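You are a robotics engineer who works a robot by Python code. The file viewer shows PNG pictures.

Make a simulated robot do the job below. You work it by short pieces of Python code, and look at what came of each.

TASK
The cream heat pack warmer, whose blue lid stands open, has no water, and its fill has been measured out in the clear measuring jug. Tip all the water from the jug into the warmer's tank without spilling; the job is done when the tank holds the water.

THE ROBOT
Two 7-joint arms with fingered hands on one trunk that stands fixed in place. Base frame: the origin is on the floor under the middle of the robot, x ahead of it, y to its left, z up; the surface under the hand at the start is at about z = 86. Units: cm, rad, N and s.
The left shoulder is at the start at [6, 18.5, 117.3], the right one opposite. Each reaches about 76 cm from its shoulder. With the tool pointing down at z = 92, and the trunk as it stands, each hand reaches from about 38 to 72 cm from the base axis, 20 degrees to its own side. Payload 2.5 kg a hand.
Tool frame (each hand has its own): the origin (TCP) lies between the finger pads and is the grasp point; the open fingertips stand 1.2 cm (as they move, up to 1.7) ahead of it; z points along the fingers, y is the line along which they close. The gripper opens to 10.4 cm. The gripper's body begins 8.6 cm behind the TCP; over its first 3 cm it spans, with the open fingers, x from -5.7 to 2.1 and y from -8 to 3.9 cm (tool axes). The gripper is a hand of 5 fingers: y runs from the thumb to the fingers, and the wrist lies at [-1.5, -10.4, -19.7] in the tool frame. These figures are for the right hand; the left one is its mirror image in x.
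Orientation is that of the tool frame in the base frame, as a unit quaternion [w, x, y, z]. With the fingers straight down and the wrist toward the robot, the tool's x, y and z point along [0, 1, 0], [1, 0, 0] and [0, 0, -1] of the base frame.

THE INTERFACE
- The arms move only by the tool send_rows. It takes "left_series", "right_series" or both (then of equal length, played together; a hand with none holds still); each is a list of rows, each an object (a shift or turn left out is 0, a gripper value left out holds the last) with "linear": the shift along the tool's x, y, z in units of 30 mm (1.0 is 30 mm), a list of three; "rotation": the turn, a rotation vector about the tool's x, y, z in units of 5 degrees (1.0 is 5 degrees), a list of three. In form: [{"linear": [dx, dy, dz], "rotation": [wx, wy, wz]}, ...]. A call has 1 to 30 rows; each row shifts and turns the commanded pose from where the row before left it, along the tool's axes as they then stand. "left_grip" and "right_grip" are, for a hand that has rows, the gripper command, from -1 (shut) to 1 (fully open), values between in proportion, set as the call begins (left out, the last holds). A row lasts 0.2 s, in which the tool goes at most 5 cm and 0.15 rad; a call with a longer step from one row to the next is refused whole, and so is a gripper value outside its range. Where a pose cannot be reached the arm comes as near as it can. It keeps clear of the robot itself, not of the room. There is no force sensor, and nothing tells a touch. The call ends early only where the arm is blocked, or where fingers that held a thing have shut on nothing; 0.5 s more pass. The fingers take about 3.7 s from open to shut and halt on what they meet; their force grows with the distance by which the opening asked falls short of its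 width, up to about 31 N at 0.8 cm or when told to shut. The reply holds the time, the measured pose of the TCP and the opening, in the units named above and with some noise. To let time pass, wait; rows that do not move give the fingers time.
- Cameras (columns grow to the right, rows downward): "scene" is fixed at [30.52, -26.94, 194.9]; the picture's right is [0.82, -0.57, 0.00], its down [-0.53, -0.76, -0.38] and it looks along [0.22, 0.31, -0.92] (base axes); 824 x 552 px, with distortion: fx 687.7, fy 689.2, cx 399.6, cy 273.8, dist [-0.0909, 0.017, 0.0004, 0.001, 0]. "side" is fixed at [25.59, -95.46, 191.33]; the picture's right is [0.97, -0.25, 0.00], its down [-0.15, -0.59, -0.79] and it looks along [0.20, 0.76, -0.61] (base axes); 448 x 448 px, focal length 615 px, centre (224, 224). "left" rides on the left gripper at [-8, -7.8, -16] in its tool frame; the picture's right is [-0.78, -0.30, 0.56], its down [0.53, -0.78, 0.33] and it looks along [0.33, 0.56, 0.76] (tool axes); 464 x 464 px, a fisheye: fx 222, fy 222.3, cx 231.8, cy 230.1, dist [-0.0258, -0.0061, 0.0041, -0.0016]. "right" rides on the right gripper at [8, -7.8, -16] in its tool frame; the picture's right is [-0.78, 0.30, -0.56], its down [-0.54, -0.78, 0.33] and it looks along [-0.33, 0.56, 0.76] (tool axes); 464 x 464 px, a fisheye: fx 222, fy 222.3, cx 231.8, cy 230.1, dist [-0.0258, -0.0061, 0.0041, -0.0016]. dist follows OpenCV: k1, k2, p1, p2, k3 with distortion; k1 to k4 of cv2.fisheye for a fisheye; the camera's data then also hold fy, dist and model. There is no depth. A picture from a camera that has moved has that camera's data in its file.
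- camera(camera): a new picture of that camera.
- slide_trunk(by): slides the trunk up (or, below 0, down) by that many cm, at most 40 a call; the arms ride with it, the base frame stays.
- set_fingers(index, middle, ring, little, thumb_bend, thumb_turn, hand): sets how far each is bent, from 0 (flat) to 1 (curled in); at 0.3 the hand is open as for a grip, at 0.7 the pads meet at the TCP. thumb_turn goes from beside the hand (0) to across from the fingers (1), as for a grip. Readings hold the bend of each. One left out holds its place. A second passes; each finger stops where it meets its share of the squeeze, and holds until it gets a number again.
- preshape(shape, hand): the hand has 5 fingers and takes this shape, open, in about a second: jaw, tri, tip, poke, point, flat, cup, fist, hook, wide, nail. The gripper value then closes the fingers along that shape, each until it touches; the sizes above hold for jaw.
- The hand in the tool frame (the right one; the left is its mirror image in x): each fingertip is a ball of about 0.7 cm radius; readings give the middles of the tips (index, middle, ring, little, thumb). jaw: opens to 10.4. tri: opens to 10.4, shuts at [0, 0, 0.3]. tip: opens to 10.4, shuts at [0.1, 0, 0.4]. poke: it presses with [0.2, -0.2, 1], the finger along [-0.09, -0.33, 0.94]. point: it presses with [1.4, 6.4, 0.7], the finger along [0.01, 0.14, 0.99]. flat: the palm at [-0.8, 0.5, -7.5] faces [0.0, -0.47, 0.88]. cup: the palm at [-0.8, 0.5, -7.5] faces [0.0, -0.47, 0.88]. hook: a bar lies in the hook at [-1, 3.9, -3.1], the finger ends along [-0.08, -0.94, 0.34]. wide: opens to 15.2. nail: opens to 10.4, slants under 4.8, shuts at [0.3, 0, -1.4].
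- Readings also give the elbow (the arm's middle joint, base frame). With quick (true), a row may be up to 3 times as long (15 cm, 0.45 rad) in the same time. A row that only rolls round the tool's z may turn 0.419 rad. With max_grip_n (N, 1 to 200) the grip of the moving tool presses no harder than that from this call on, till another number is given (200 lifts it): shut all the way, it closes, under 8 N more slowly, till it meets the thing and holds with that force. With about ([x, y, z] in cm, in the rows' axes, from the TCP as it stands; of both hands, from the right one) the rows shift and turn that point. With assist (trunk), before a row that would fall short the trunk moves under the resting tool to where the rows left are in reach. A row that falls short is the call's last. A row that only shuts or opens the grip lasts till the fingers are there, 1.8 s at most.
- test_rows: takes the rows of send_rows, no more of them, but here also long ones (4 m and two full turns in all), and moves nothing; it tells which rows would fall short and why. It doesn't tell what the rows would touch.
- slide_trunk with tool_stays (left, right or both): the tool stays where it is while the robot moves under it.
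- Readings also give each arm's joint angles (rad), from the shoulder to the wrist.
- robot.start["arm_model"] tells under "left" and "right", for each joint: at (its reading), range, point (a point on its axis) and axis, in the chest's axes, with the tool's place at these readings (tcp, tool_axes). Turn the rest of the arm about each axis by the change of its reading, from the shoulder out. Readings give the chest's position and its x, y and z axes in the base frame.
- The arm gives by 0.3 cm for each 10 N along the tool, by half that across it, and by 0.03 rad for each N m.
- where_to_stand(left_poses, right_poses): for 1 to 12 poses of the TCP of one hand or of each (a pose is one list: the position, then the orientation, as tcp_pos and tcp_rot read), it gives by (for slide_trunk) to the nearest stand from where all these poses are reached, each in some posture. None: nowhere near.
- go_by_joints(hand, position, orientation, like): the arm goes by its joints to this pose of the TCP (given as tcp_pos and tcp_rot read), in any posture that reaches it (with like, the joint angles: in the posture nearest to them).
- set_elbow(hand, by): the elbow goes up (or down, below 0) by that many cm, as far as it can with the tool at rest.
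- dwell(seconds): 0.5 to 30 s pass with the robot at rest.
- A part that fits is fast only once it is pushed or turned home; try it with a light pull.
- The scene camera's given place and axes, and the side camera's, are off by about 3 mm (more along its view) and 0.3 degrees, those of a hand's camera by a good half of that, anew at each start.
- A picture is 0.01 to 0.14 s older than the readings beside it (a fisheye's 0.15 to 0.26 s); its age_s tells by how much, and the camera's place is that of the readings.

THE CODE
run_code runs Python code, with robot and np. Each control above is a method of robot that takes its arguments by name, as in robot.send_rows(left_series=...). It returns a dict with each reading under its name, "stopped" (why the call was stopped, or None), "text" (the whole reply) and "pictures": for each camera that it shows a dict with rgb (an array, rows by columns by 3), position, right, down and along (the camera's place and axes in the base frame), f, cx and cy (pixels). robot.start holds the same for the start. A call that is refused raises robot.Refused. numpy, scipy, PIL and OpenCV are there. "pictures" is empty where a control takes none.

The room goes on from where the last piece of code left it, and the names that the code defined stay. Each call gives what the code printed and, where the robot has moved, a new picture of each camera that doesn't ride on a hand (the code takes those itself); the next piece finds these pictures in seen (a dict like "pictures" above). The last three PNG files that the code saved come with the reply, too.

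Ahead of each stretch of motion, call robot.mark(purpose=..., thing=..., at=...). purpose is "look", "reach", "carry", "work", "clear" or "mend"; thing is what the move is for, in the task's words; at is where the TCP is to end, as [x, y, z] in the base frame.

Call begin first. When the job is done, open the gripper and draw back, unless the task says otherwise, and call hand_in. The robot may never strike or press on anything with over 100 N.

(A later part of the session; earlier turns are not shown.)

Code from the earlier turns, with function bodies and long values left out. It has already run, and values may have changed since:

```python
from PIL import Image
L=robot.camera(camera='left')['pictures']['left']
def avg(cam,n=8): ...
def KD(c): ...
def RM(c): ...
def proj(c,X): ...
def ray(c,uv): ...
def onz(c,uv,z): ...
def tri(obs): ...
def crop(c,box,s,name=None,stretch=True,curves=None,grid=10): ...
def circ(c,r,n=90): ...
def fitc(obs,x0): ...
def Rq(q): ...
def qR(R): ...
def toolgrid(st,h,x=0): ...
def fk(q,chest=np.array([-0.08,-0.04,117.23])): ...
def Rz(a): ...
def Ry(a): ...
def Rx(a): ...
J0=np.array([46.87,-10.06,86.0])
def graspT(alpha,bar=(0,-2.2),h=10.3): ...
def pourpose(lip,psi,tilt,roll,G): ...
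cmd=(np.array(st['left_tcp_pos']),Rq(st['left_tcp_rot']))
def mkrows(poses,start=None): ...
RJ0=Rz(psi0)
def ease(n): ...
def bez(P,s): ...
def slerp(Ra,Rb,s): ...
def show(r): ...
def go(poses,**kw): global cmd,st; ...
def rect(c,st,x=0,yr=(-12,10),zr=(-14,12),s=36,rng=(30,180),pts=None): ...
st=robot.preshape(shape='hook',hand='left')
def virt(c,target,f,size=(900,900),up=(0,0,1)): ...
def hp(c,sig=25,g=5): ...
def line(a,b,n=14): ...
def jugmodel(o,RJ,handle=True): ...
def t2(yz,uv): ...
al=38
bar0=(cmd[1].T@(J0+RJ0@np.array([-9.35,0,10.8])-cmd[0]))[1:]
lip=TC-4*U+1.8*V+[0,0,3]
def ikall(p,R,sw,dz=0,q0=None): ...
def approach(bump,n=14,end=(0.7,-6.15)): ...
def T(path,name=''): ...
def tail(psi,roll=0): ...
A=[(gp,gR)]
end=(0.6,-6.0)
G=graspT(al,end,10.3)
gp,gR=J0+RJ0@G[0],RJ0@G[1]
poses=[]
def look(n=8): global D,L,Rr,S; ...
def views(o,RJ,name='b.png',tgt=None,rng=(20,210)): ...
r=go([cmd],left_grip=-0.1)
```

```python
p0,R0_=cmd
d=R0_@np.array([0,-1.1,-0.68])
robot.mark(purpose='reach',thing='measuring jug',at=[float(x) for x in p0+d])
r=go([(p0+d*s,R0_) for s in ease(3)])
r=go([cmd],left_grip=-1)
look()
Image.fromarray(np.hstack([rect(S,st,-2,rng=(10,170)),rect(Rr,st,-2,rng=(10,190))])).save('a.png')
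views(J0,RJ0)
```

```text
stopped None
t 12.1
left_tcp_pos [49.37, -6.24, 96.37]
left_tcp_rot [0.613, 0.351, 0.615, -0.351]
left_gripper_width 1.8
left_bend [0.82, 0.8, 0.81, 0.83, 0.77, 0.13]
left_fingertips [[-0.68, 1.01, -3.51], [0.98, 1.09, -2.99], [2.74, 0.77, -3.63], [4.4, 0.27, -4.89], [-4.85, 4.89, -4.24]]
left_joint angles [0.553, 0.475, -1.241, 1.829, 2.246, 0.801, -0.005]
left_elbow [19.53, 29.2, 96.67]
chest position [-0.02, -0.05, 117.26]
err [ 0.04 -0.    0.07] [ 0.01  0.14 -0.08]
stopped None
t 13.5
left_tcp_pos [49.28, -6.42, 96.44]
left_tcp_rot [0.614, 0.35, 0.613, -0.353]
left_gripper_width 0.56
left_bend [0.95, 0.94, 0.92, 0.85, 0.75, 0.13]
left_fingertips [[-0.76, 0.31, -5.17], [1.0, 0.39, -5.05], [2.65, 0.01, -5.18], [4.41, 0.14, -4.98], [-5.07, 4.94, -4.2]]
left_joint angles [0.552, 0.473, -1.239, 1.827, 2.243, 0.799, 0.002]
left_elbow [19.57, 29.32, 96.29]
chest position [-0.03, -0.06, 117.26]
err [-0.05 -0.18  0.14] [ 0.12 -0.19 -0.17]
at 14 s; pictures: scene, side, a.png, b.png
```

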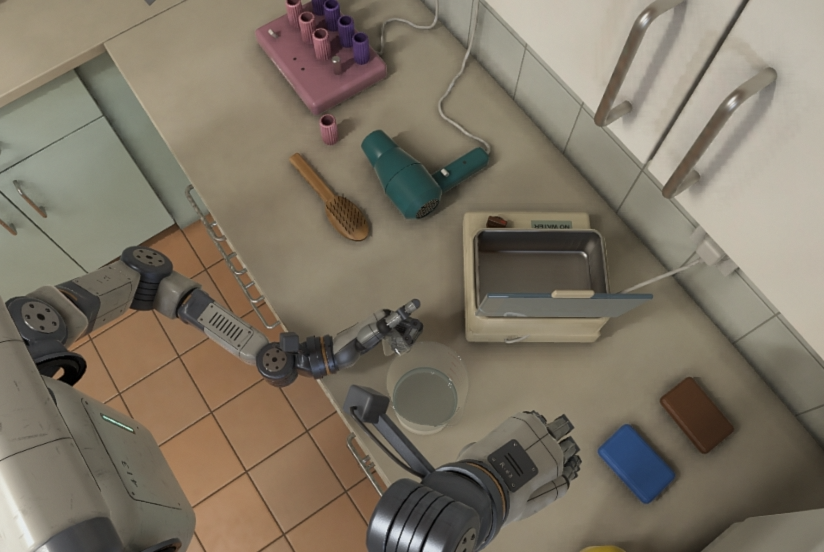

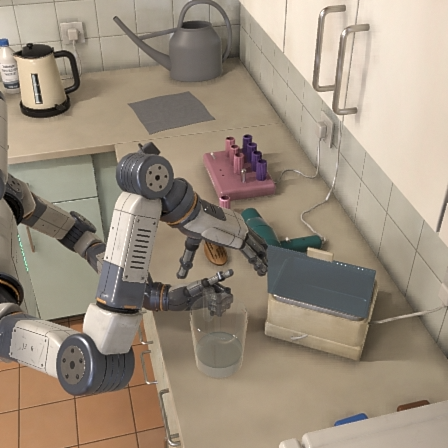

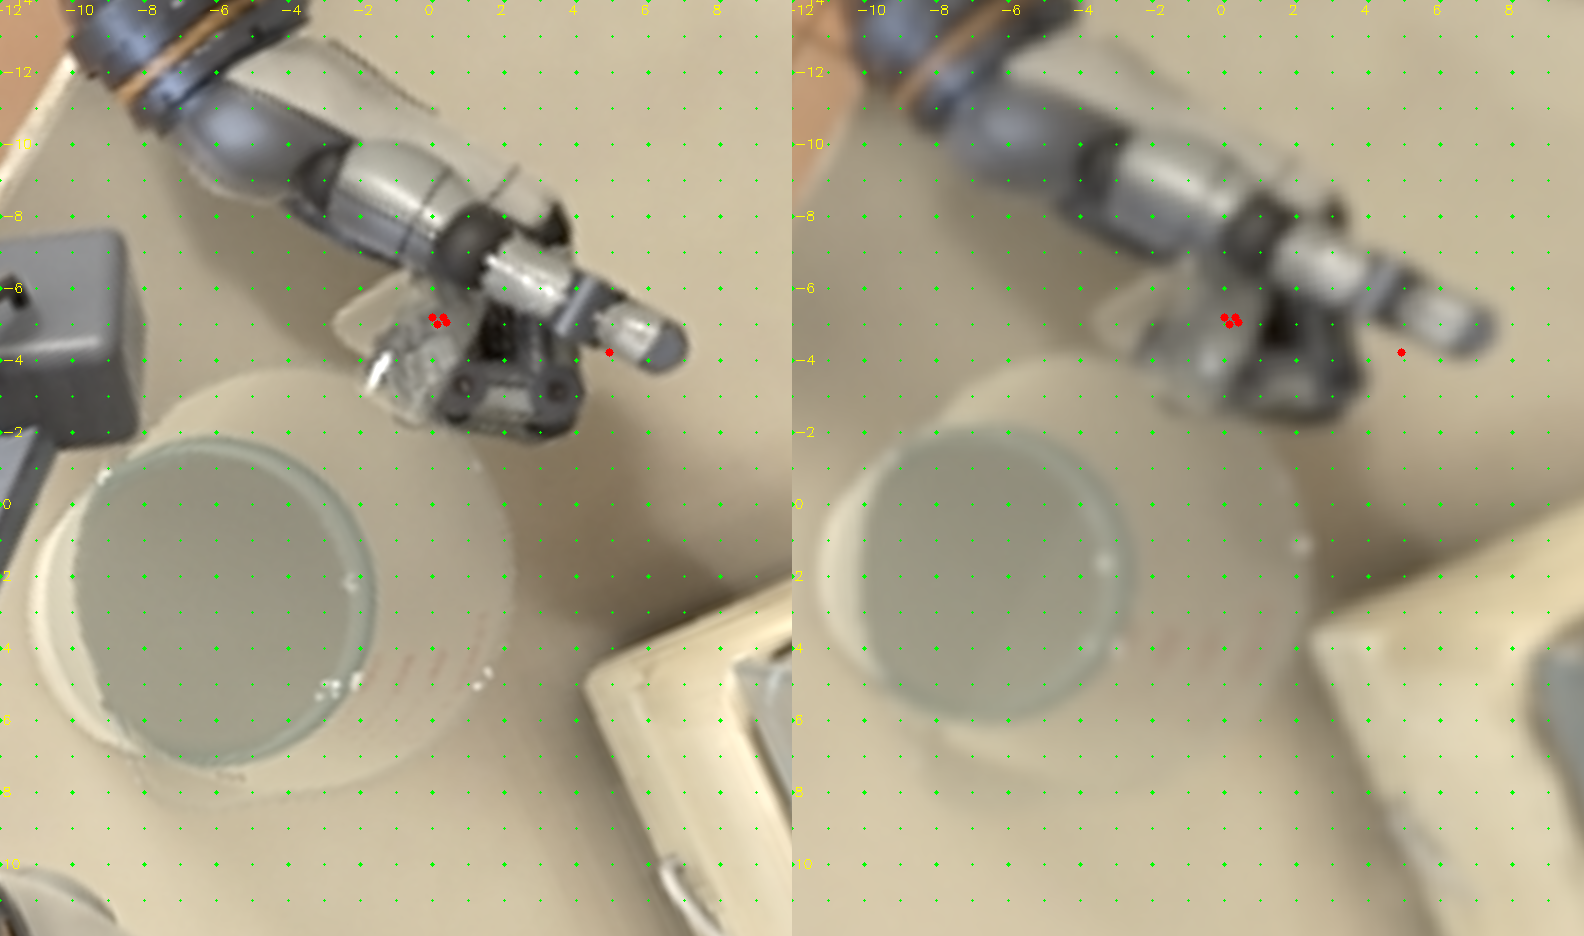

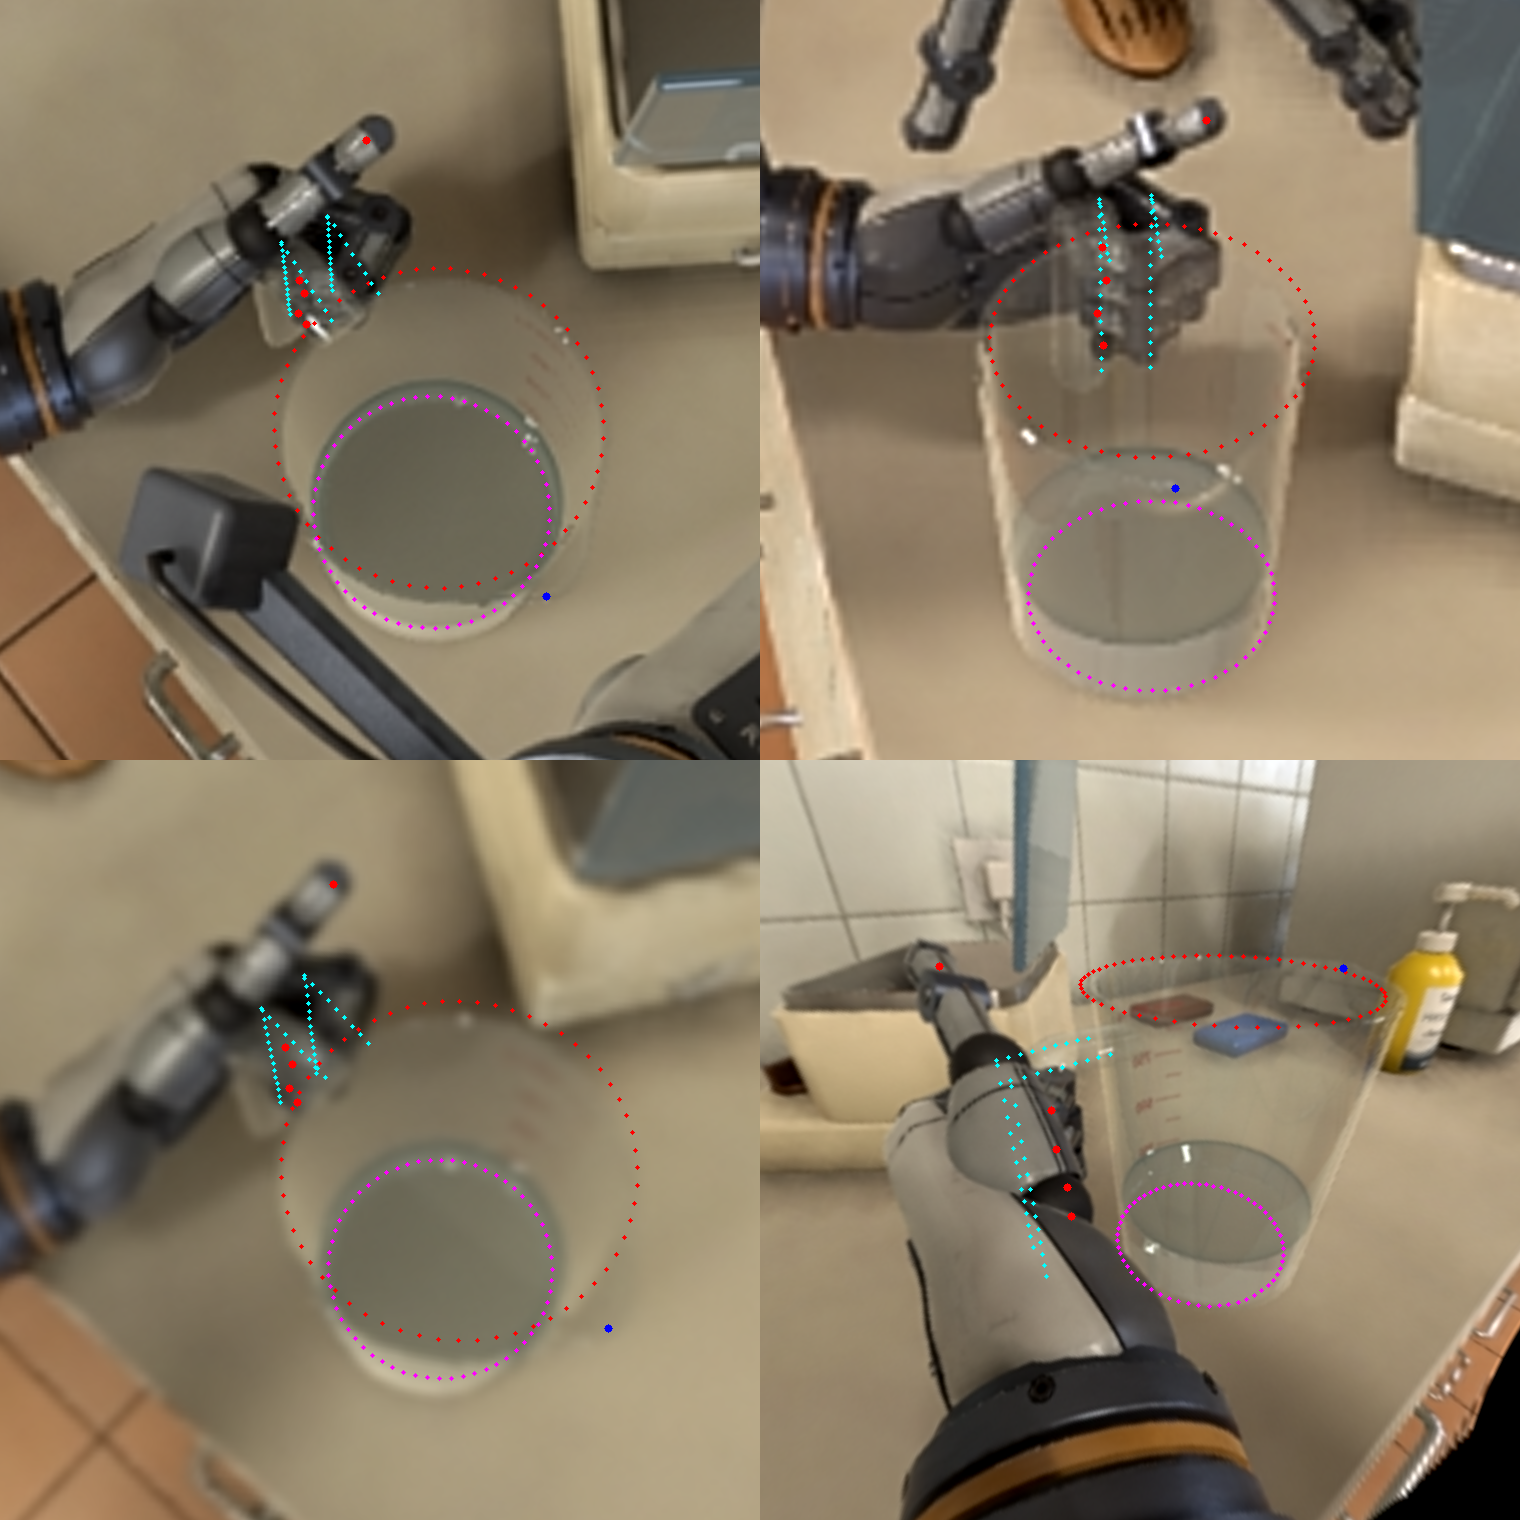

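```python
look(16);S4,D4,L4,R4,st4=S,D,L,Rr,st
p_=np.array(st['left_tcp_pos']);R_=Rq(st['left_tcp_rot'])
tg=p_+R_@np.array([1,0.3,-5.2])
vs=[virt(c,tg,np.linalg.norm(c['position']-tg)*70,(800,800)) for c in (S,D,Rr,L)]
ims=[crop(v,(0,0,800,800),1,None,(10,180),toolgrid(st,'left')[1:2],grid=100) for v in vs]
Image.fromarray(np.vstack([np.hstack(ims[:2]),np.hstack(ims[2:])])).save('a.png')
crop(S,(370,310,490,440),9,'b.png',(50,170));
```

```text
at 14 s; pictures: a.png, b.png
```

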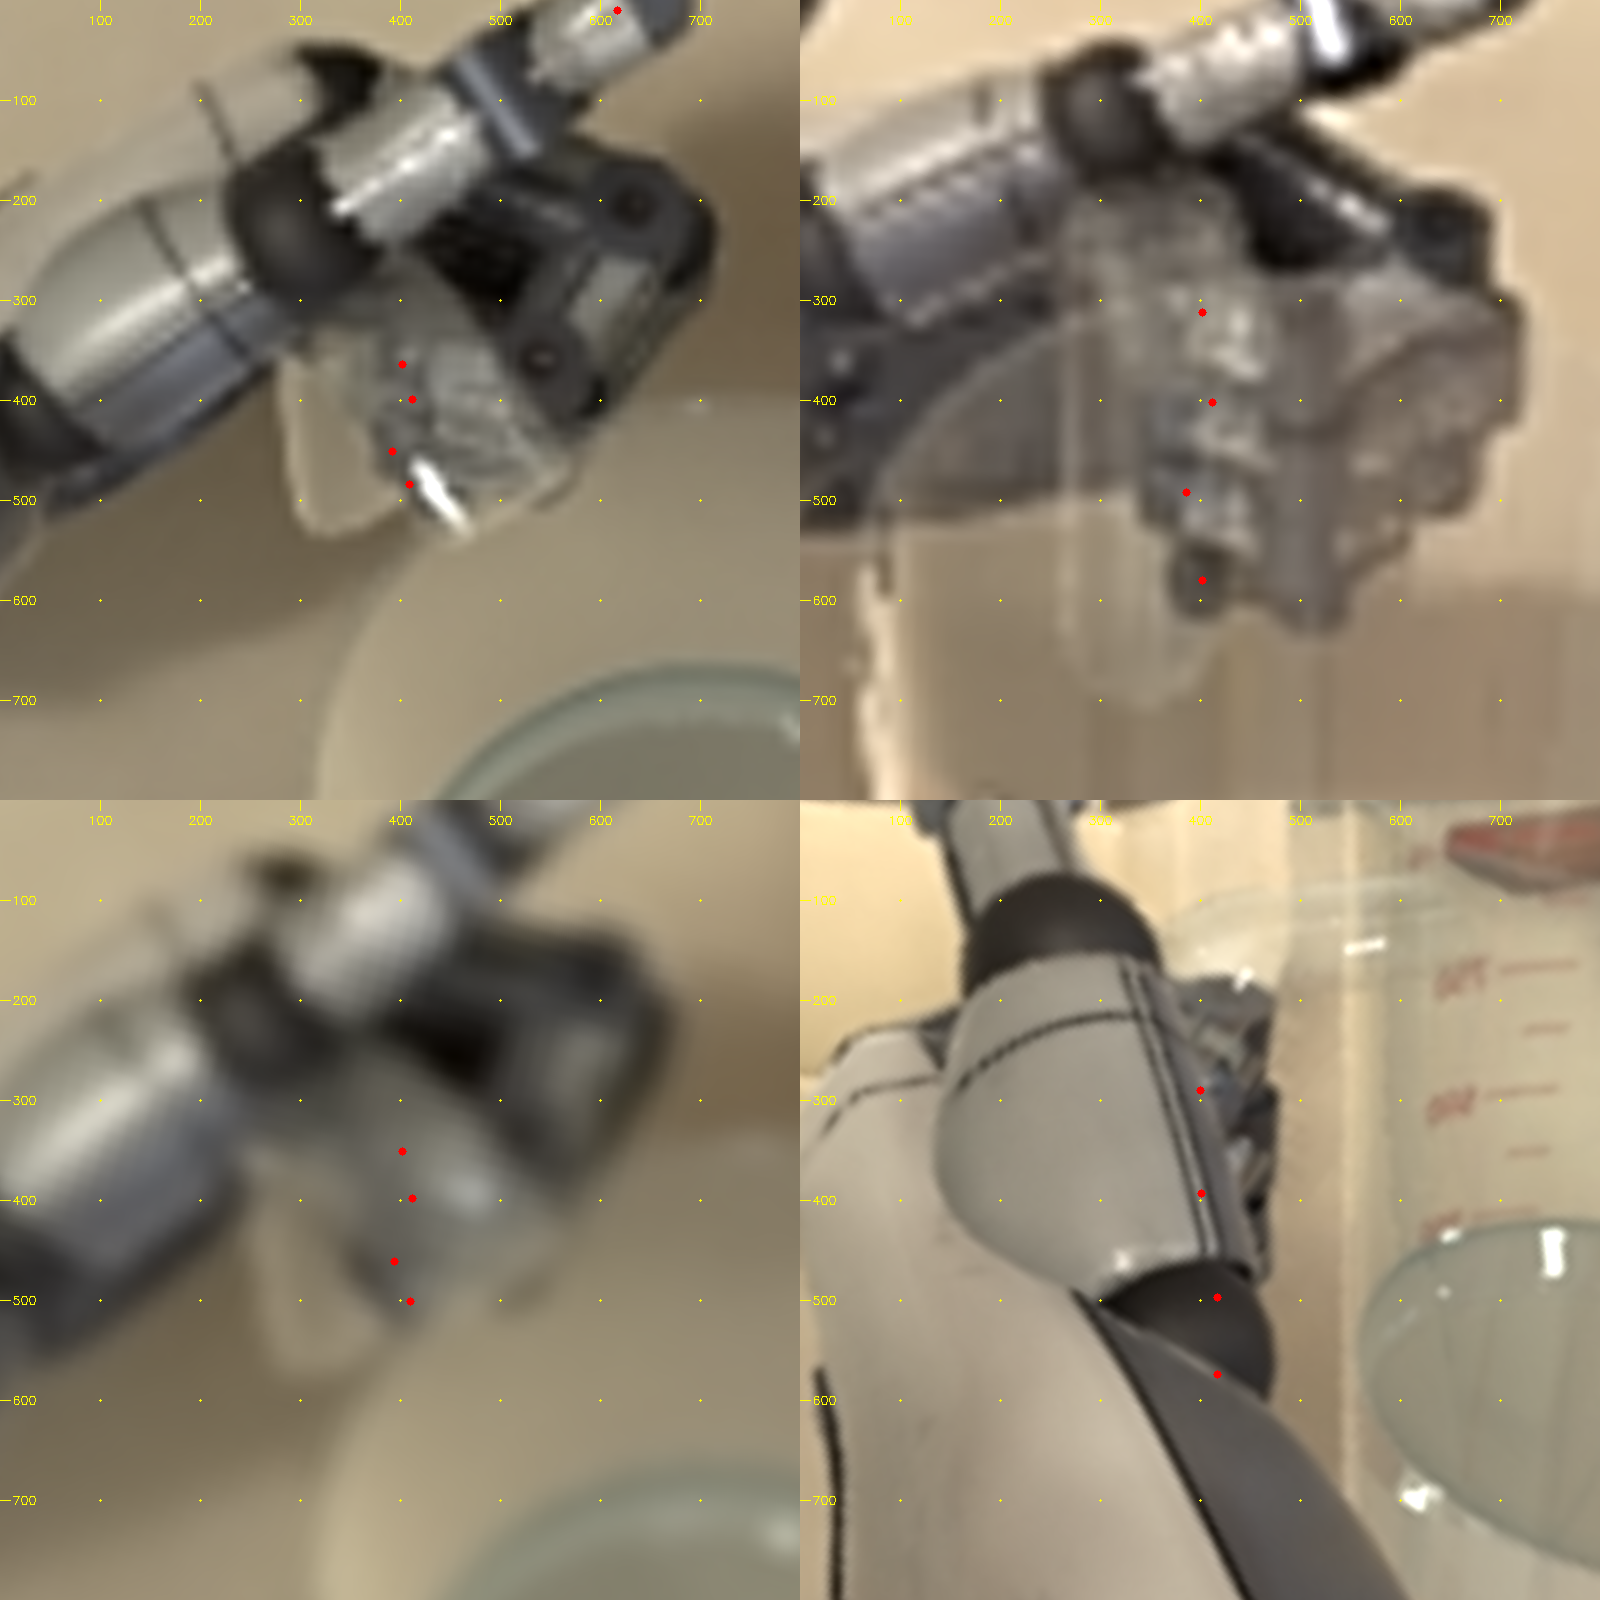

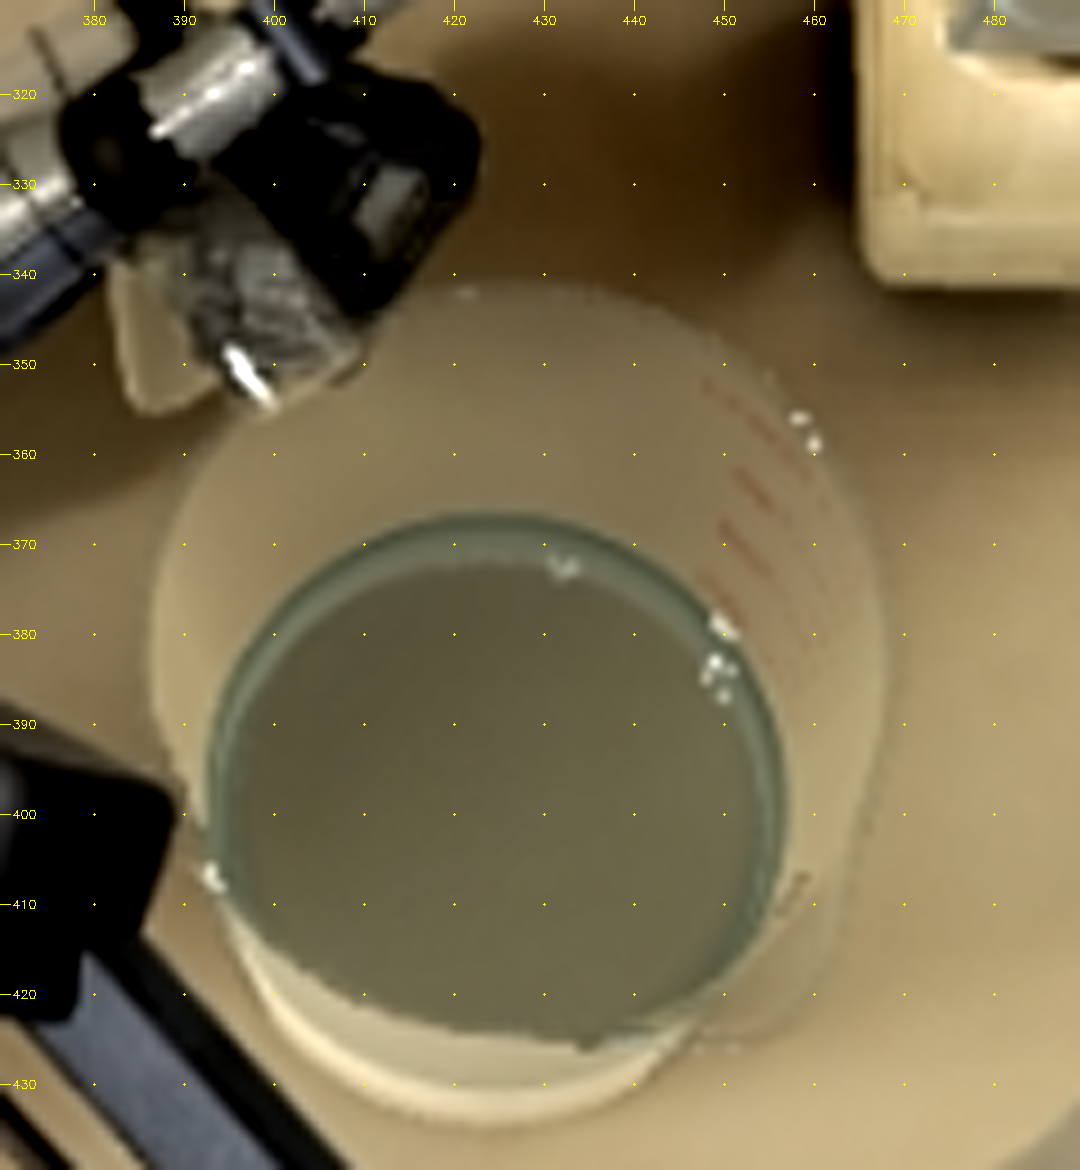

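```python
p0,R0_=cmd
e_=np.array([0,.88,.47]);n_=np.array([0,-.47,.88])
d=R0_@(-1.4*e_-0.3*n_)
robot.mark(purpose='mend',thing='measuring jug',at=[float(x) for x in p0+d])
r=go([cmd],left_grip=0.55)
r=go([(p0+d*s,R0_) for s in ease(3)])
def closeup(name='a.png'):
    p_=np.array(st['left_tcp_pos']);R_=Rq(st['left_tcp_rot'])
    tg=p_+R_@np.array([1,0.3,-5.2])
    vs=[virt(c,tg,np.linalg.norm(c['position']-tg)*70,(800,800)) for c in (S,D,Rr,L)]
    ims=[crop(v,(0,0,800,800),1,None,(10,180),toolgrid(st,'left')[1:2],grid=100) for v in vs]
    Image.fromarray(np.vstack([np.hstack(ims[:2]),np.hstack(ims[2:])])).save(name)
look();closeup()
Image.fromarray(np.hstack([rect(S,st,-2.6,rng=(10,170)),rect(S,st,7,rng=(10,170))])).save('b.png')
```

```text
stopped None
t 14.6
left_tcp_pos [49.42, -6.22, 96.47]
left_tcp_rot [0.611, 0.353, 0.616, -0.351]
left_gripper_width 3.09
left_bend [0.73, 0.71, 0.72, 0.75, 0.75, 0.13]
left_fingertips [[-0.68, 2.12, -2.19], [1.04, 2.28, -1.76], [2.7, 1.96, -2.17], [4.57, 1.14, -3.59], [-5.07, 4.94, -4.2]]
left_joint angles [0.555, 0.478, -1.243, 1.833, 2.257, 0.803, -0.012]
left_elbow [19.67, 29.04, 96.81]
chest position [-0.03, -0.03, 117.26]
err [0.09 0.02 0.17] [ 0.19  0.43 -0.06]
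stopped None
t 15.5
left_tcp_pos [47.88, -5.9, 96.39]
left_tcp_rot [0.613, 0.352, 0.615, -0.351]
left_gripper_width 3.09
left_bend [0.73, 0.71, 0.72, 0.75, 0.76, 0.14]
left_fingertips [[-0.68, 2.12, -2.19], [1.04, 2.28, -1.76], [2.7, 1.96, -2.17], [4.57, 1.14, -3.59], [-5.02, 4.88, -4.1]]
left_joint angles [0.524, 0.499, -1.248, 1.883, 2.238, 0.829, -0.021]
left_elbow [18.79, 29.76, 96.47]
chest position [-0.02, -0.05, 117.26]
err [-0.04  0.1   0.09] [ 0.08  0.18 -0.01]
at 16 s; pictures: scene, side, a.png, b.png
```

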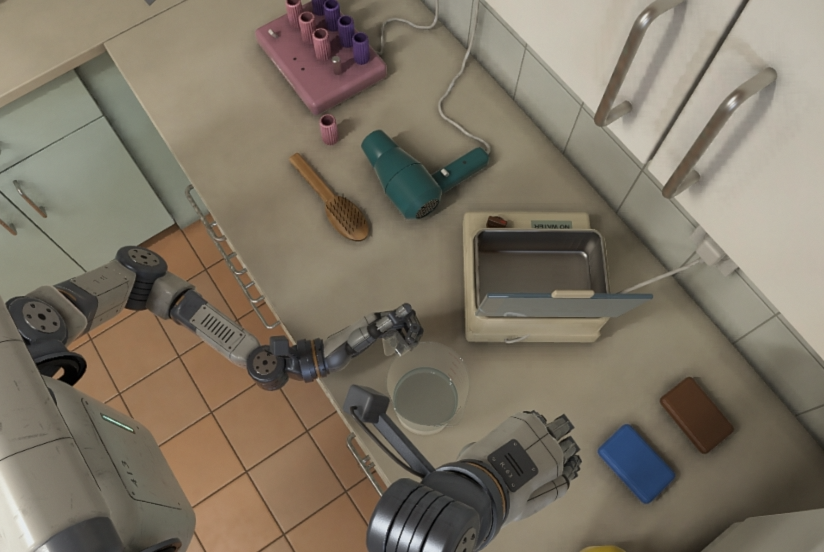

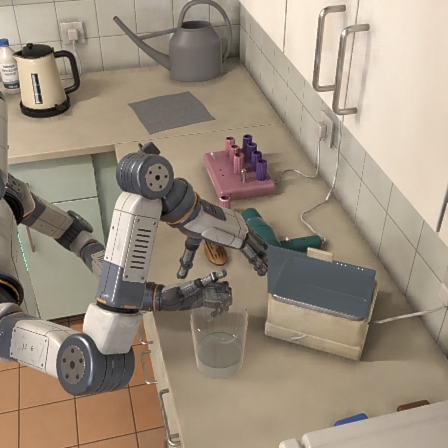

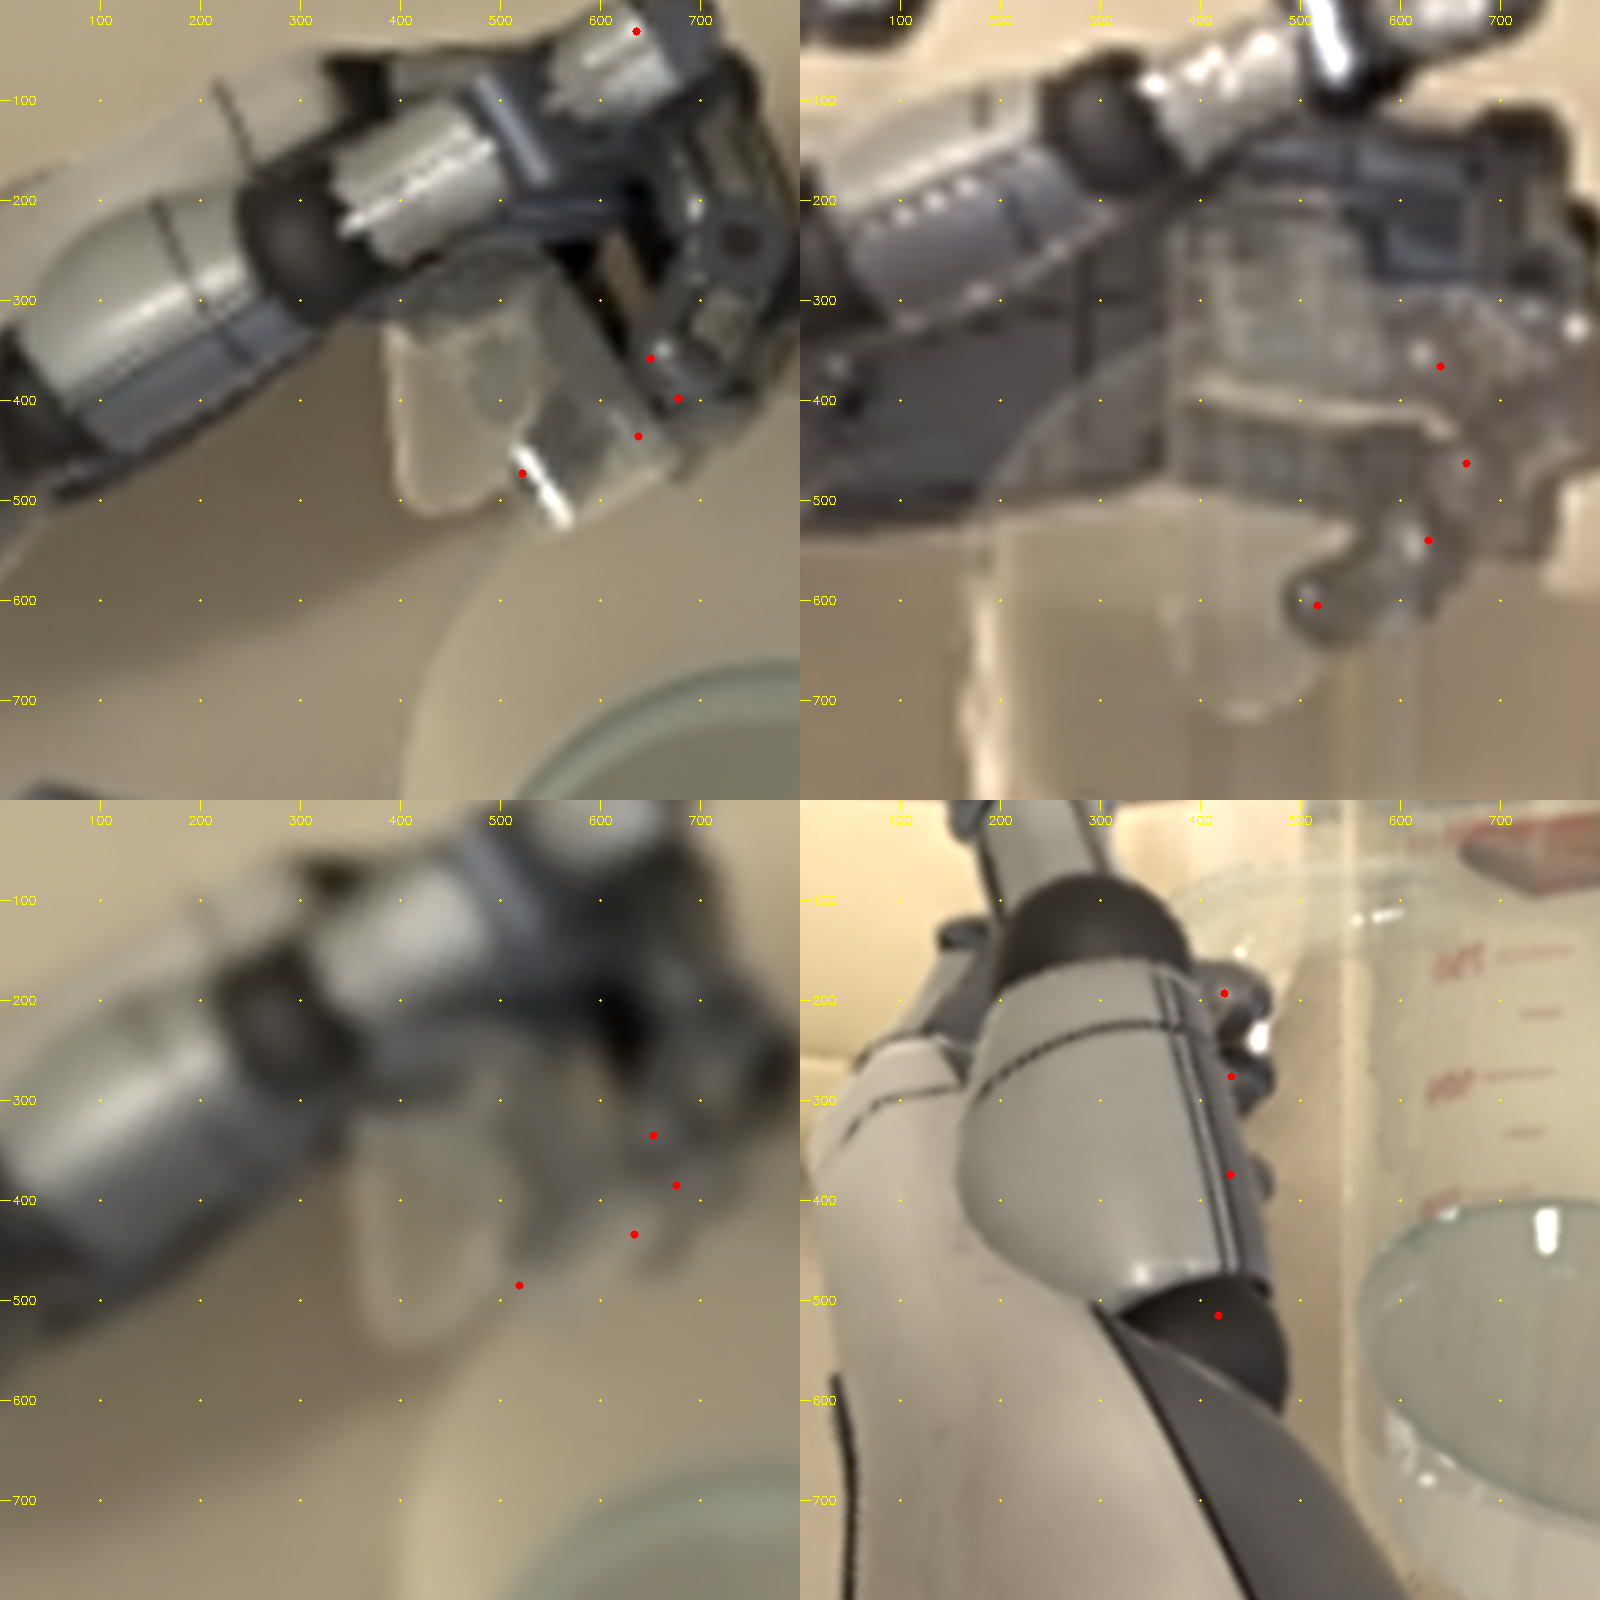

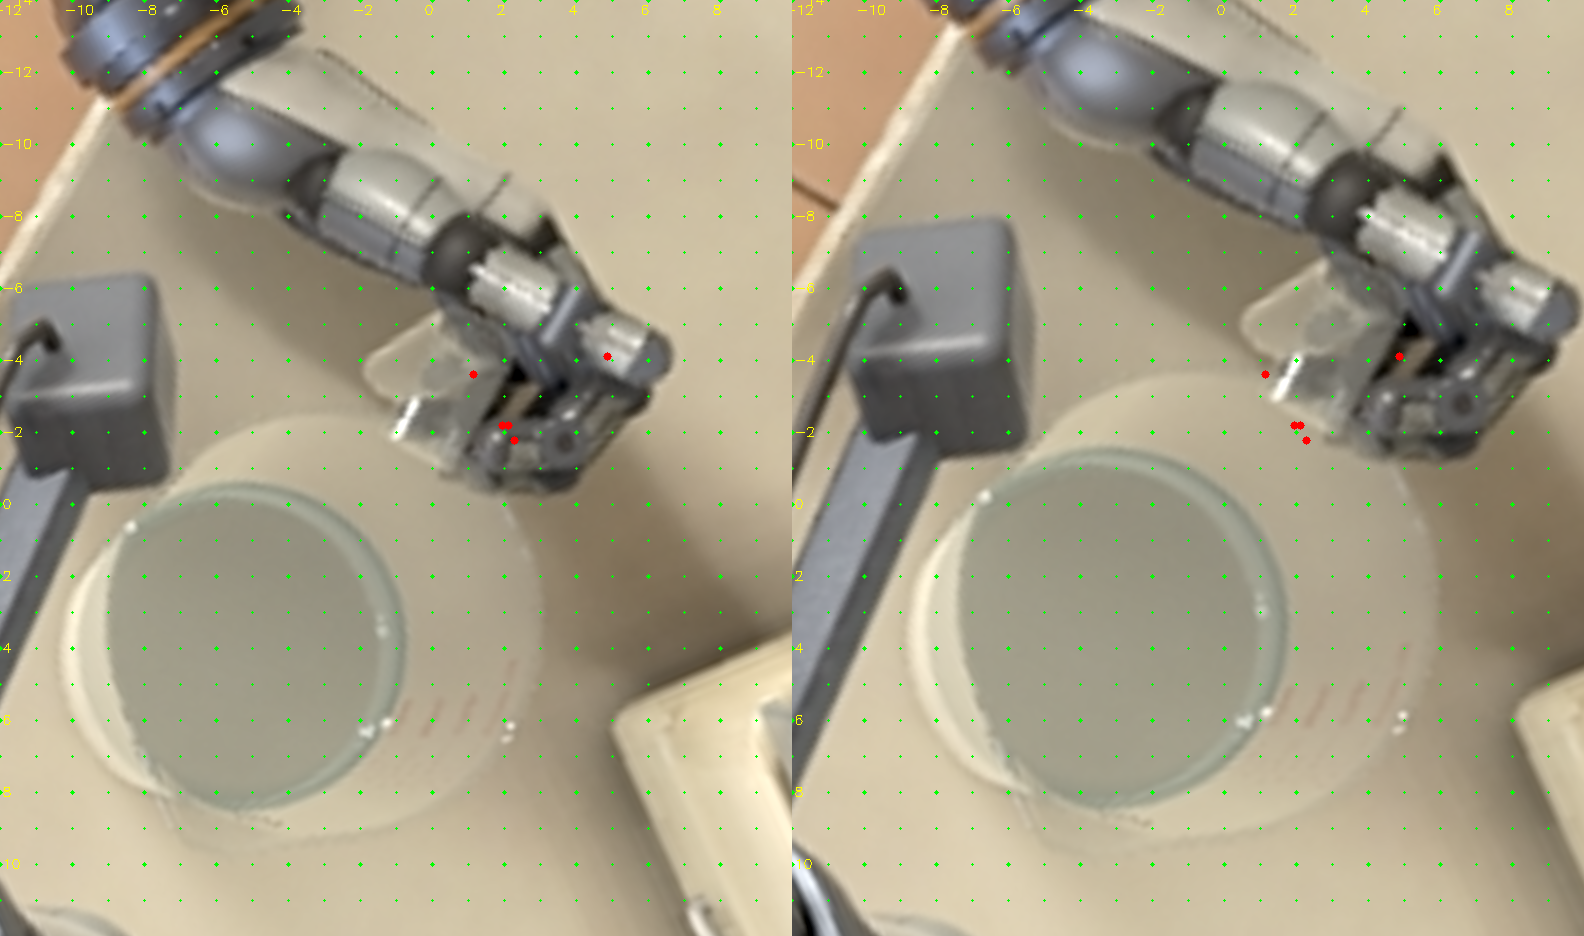

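```python
p0,R0_=cmd
d=R0_@(0.55*n_)
robot.mark(purpose='reach',thing='measuring jug',at=[float(x) for x in p0+d])
r=go([(p0+d*0.65,R0_),(p0+d,R0_)]+[(p0+d,R0_)]*6,left_grip=-1)
look();closeup()
Image.fromarray(np.hstack([rect(S,st,-2.6,rng=(10,170)),rect(S,st,7,rng=(10,170))])).save('b.png')
```

```text
stopped None
t 17.6
left_tcp_pos [48.0, -6.44, 96.57]
left_tcp_rot [0.613, 0.35, 0.615, -0.351]
left_gripper_width 0.47
left_bend [0.97, 0.97, 0.95, 0.83, 0.79, 0.13]
left_fingertips [[-0.84, 0.19, -5.48], [1.04, 0.17, -5.27], [2.77, -0.09, -5.52], [4.46, 0.32, -4.57], [-4.5, 4.94, -4.18]]
left_joint angles [0.525, 0.48, -1.25, 1.871, 2.234, 0.834, -0.024]
left_elbow [19.14, 29.22, 96.37]
chest position [-0.01, -0.05, 117.25]
err [0.06 0.1  0.27] [-0.06  0.1  -0.15]
at 18 s; pictures: scene, side, a.png, b.png
```

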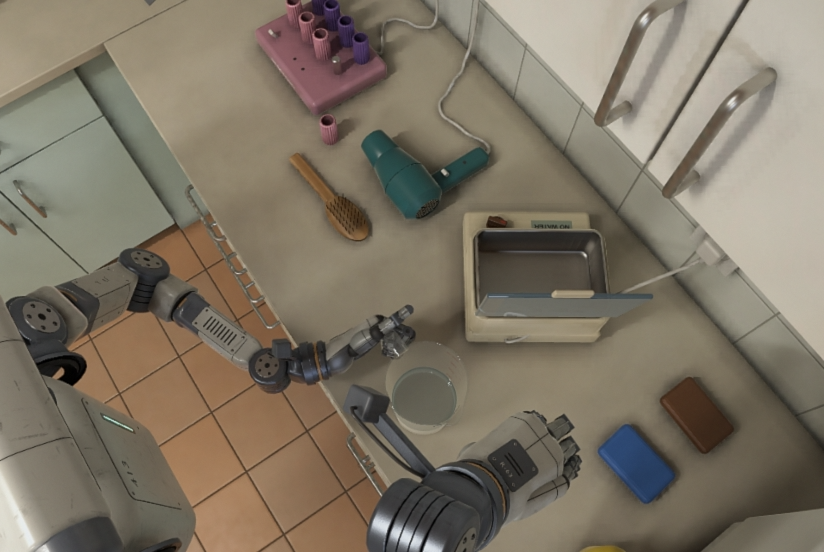

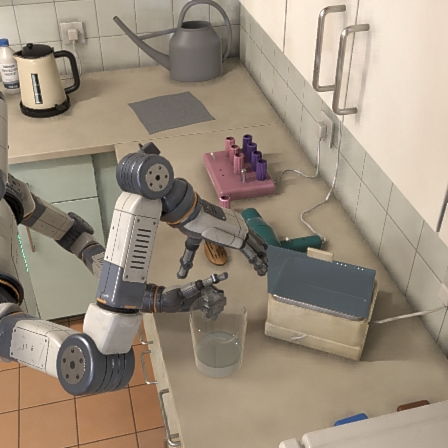

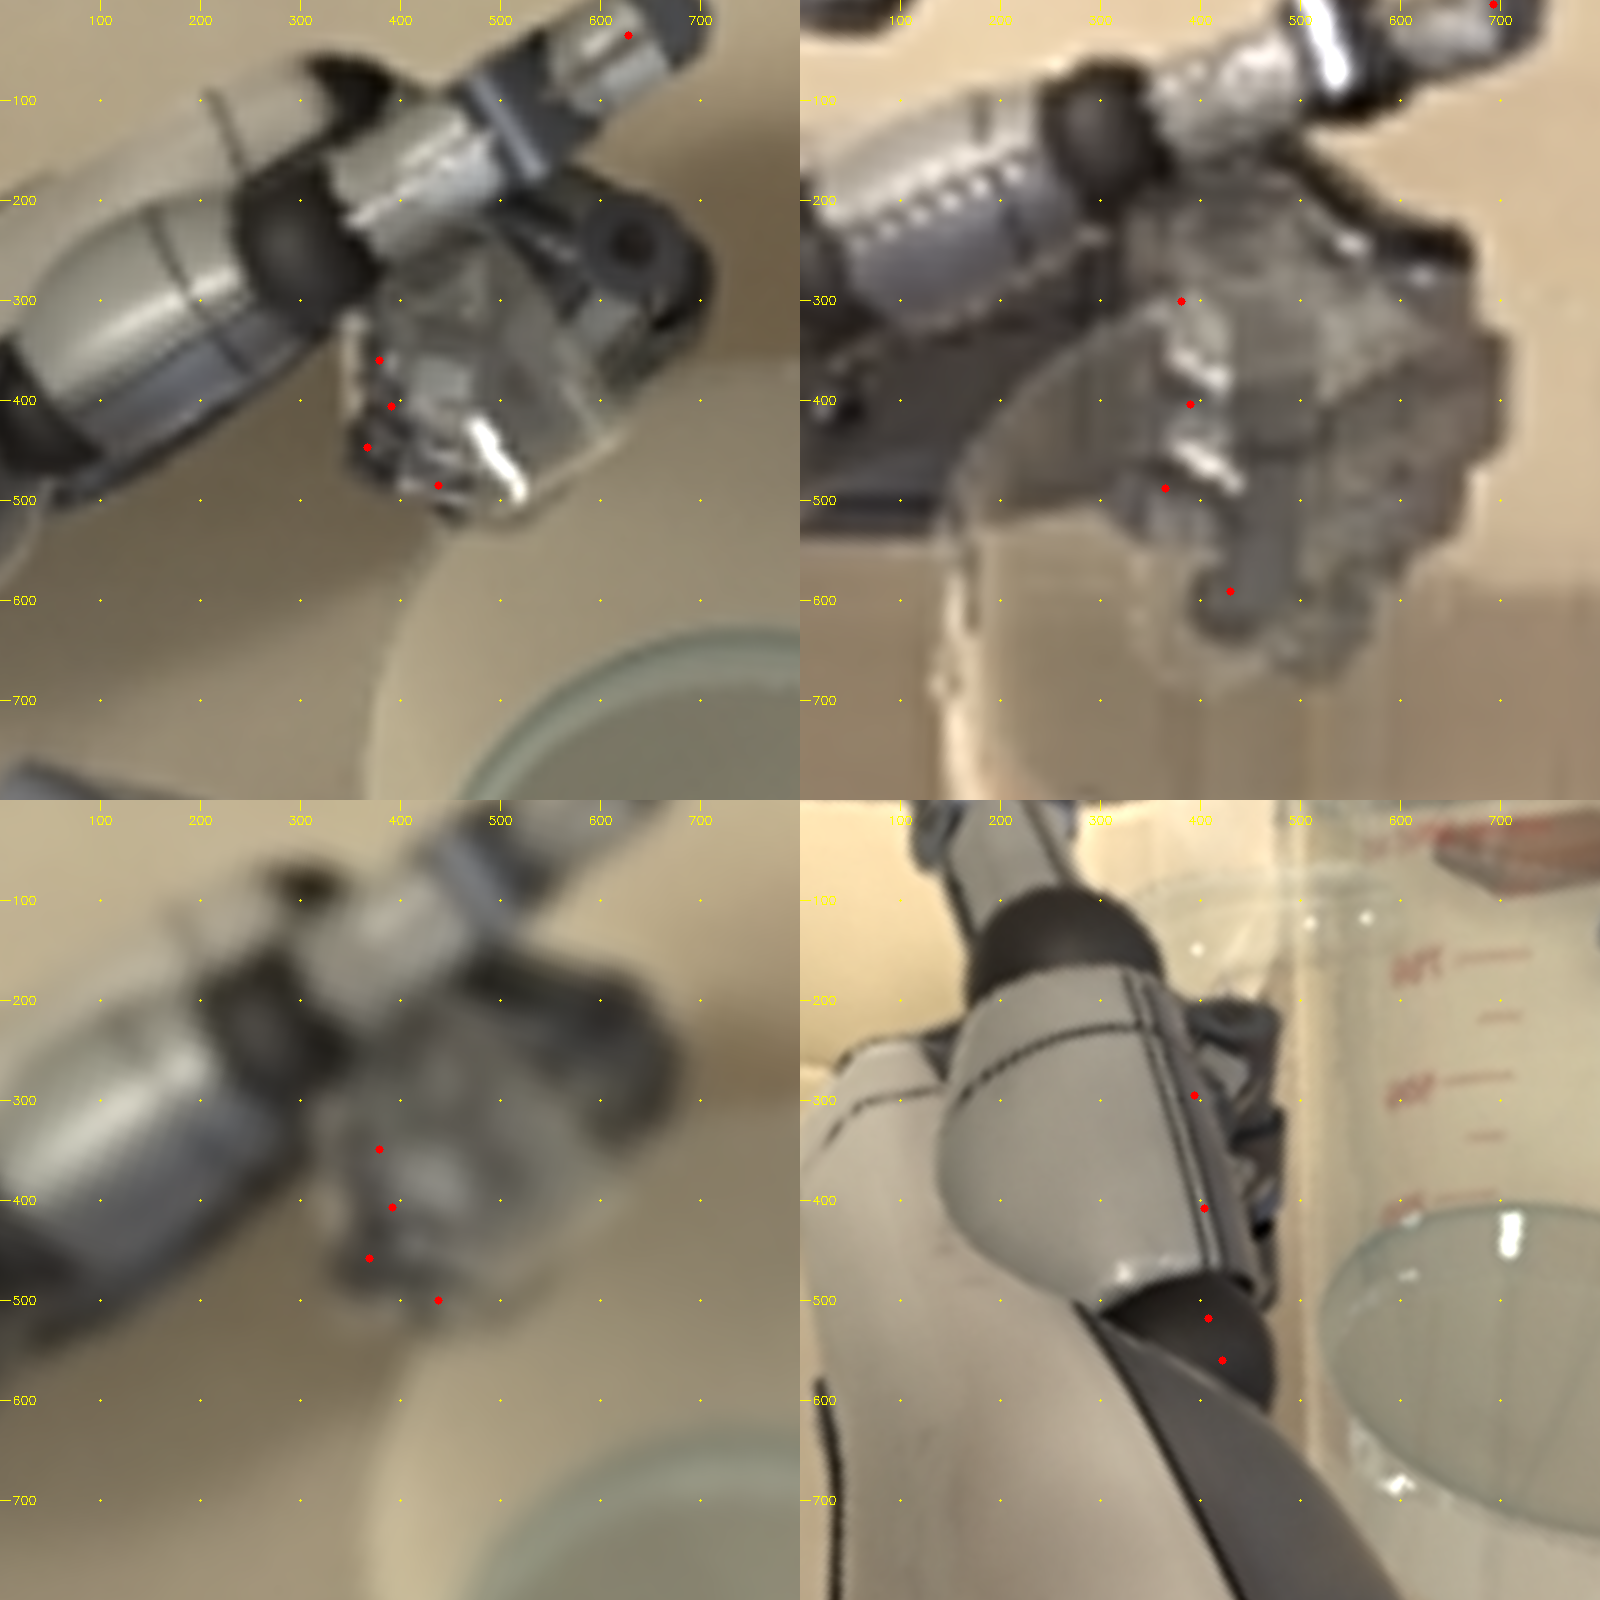

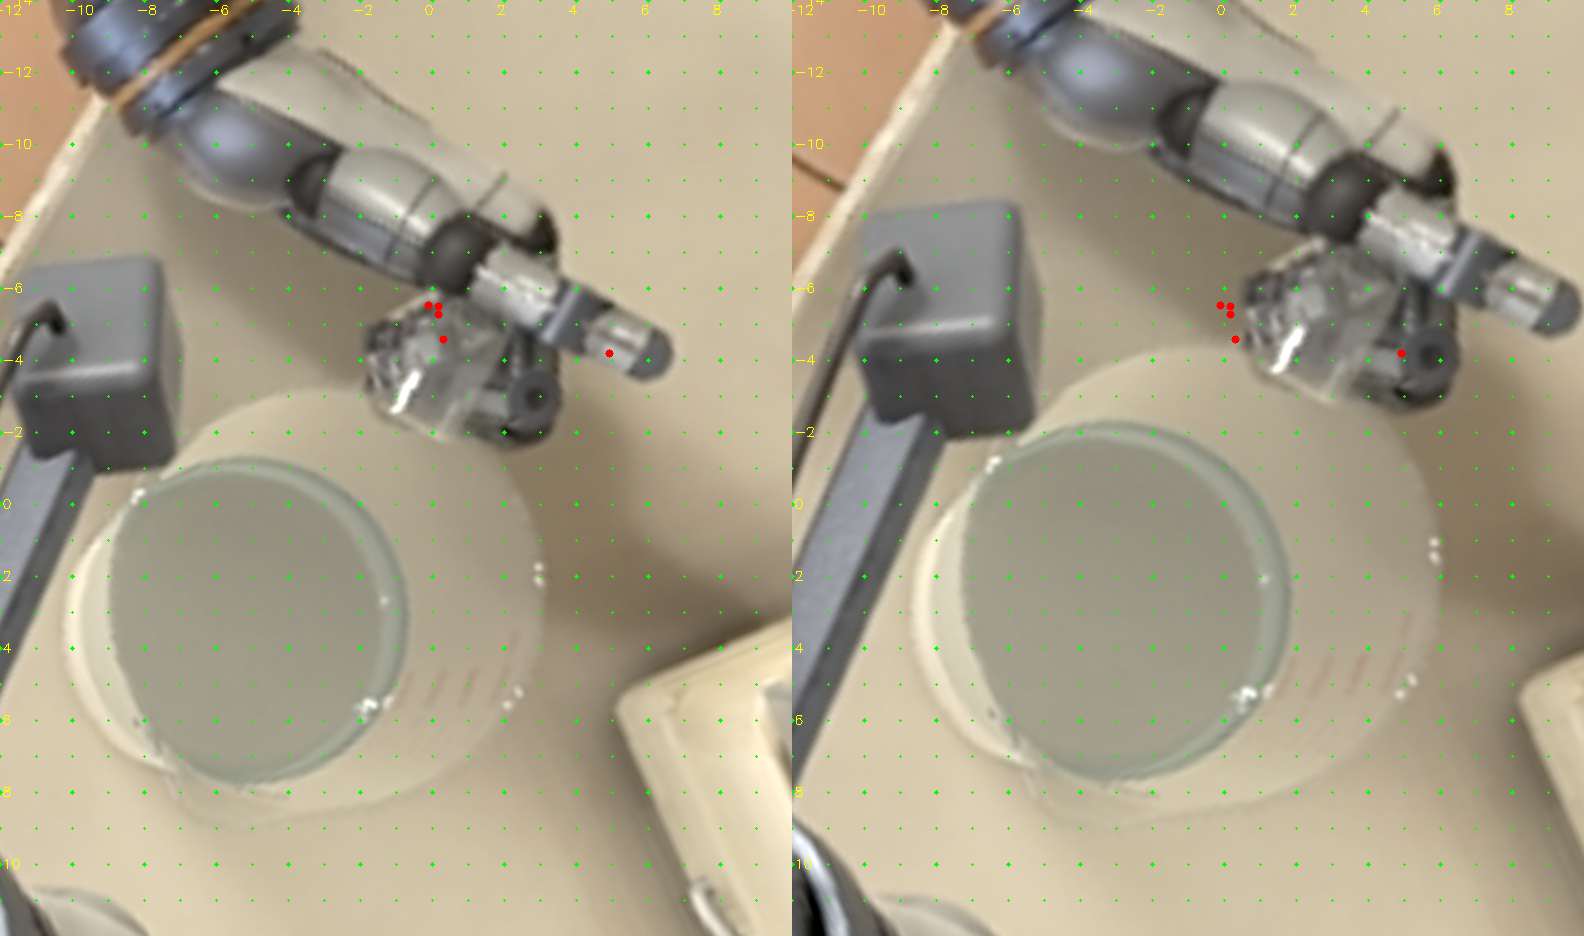

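```python
S5,D5,L5,R5,st5=S,D,L,Rr,st
grasp_cmd=cmd
p0,R0_=cmd
d=np.array([-0.3,0.5,3.0])
robot.mark(purpose='carry',thing='measuring jug',at=[float(x) for x in p0+d])
r=go([(p0+d*s,R0_) for s in ease(6)])
look();closeup()
Image.fromarray(np.hstack([crop(c,(110,170,350,410),4,None,(50,210),grid=20) for c in (L5,L)])).save('b.png')
Image.fromarray(np.hstack([crop(c,(170,260,270,385),8,None,(50,200),grid=10) for c in (D5,D)])).save('c.png')
```

```text
stopped None
t 19.3
left_tcp_pos [47.64, -5.95, 99.37]
left_tcp_rot [0.615, 0.353, 0.612, -0.349]
left_gripper_width 0.25
left_bend [1.0, 1.0, 1.0, 0.89, 0.78, 0.13]
left_fingertips [[-0.66, -0.25, -6.05], [1.02, -0.17, -6.28], [2.78, -0.08, -6.45], [4.43, 0.06, -5.42], [-4.89, 4.76, -4.15]]
left_joint angles [0.578, 0.52, -1.253, 1.977, 2.342, 0.887, -0.11]
left_elbow [19.71, 30.02, 97.33]
chest position [-0.01, -0.05, 117.3]
err [-0.    0.09  0.07] [ 0.05 -0.05  0.4 ]
at 20 s; pictures: scene, side, a.png, b.png, c.png
```

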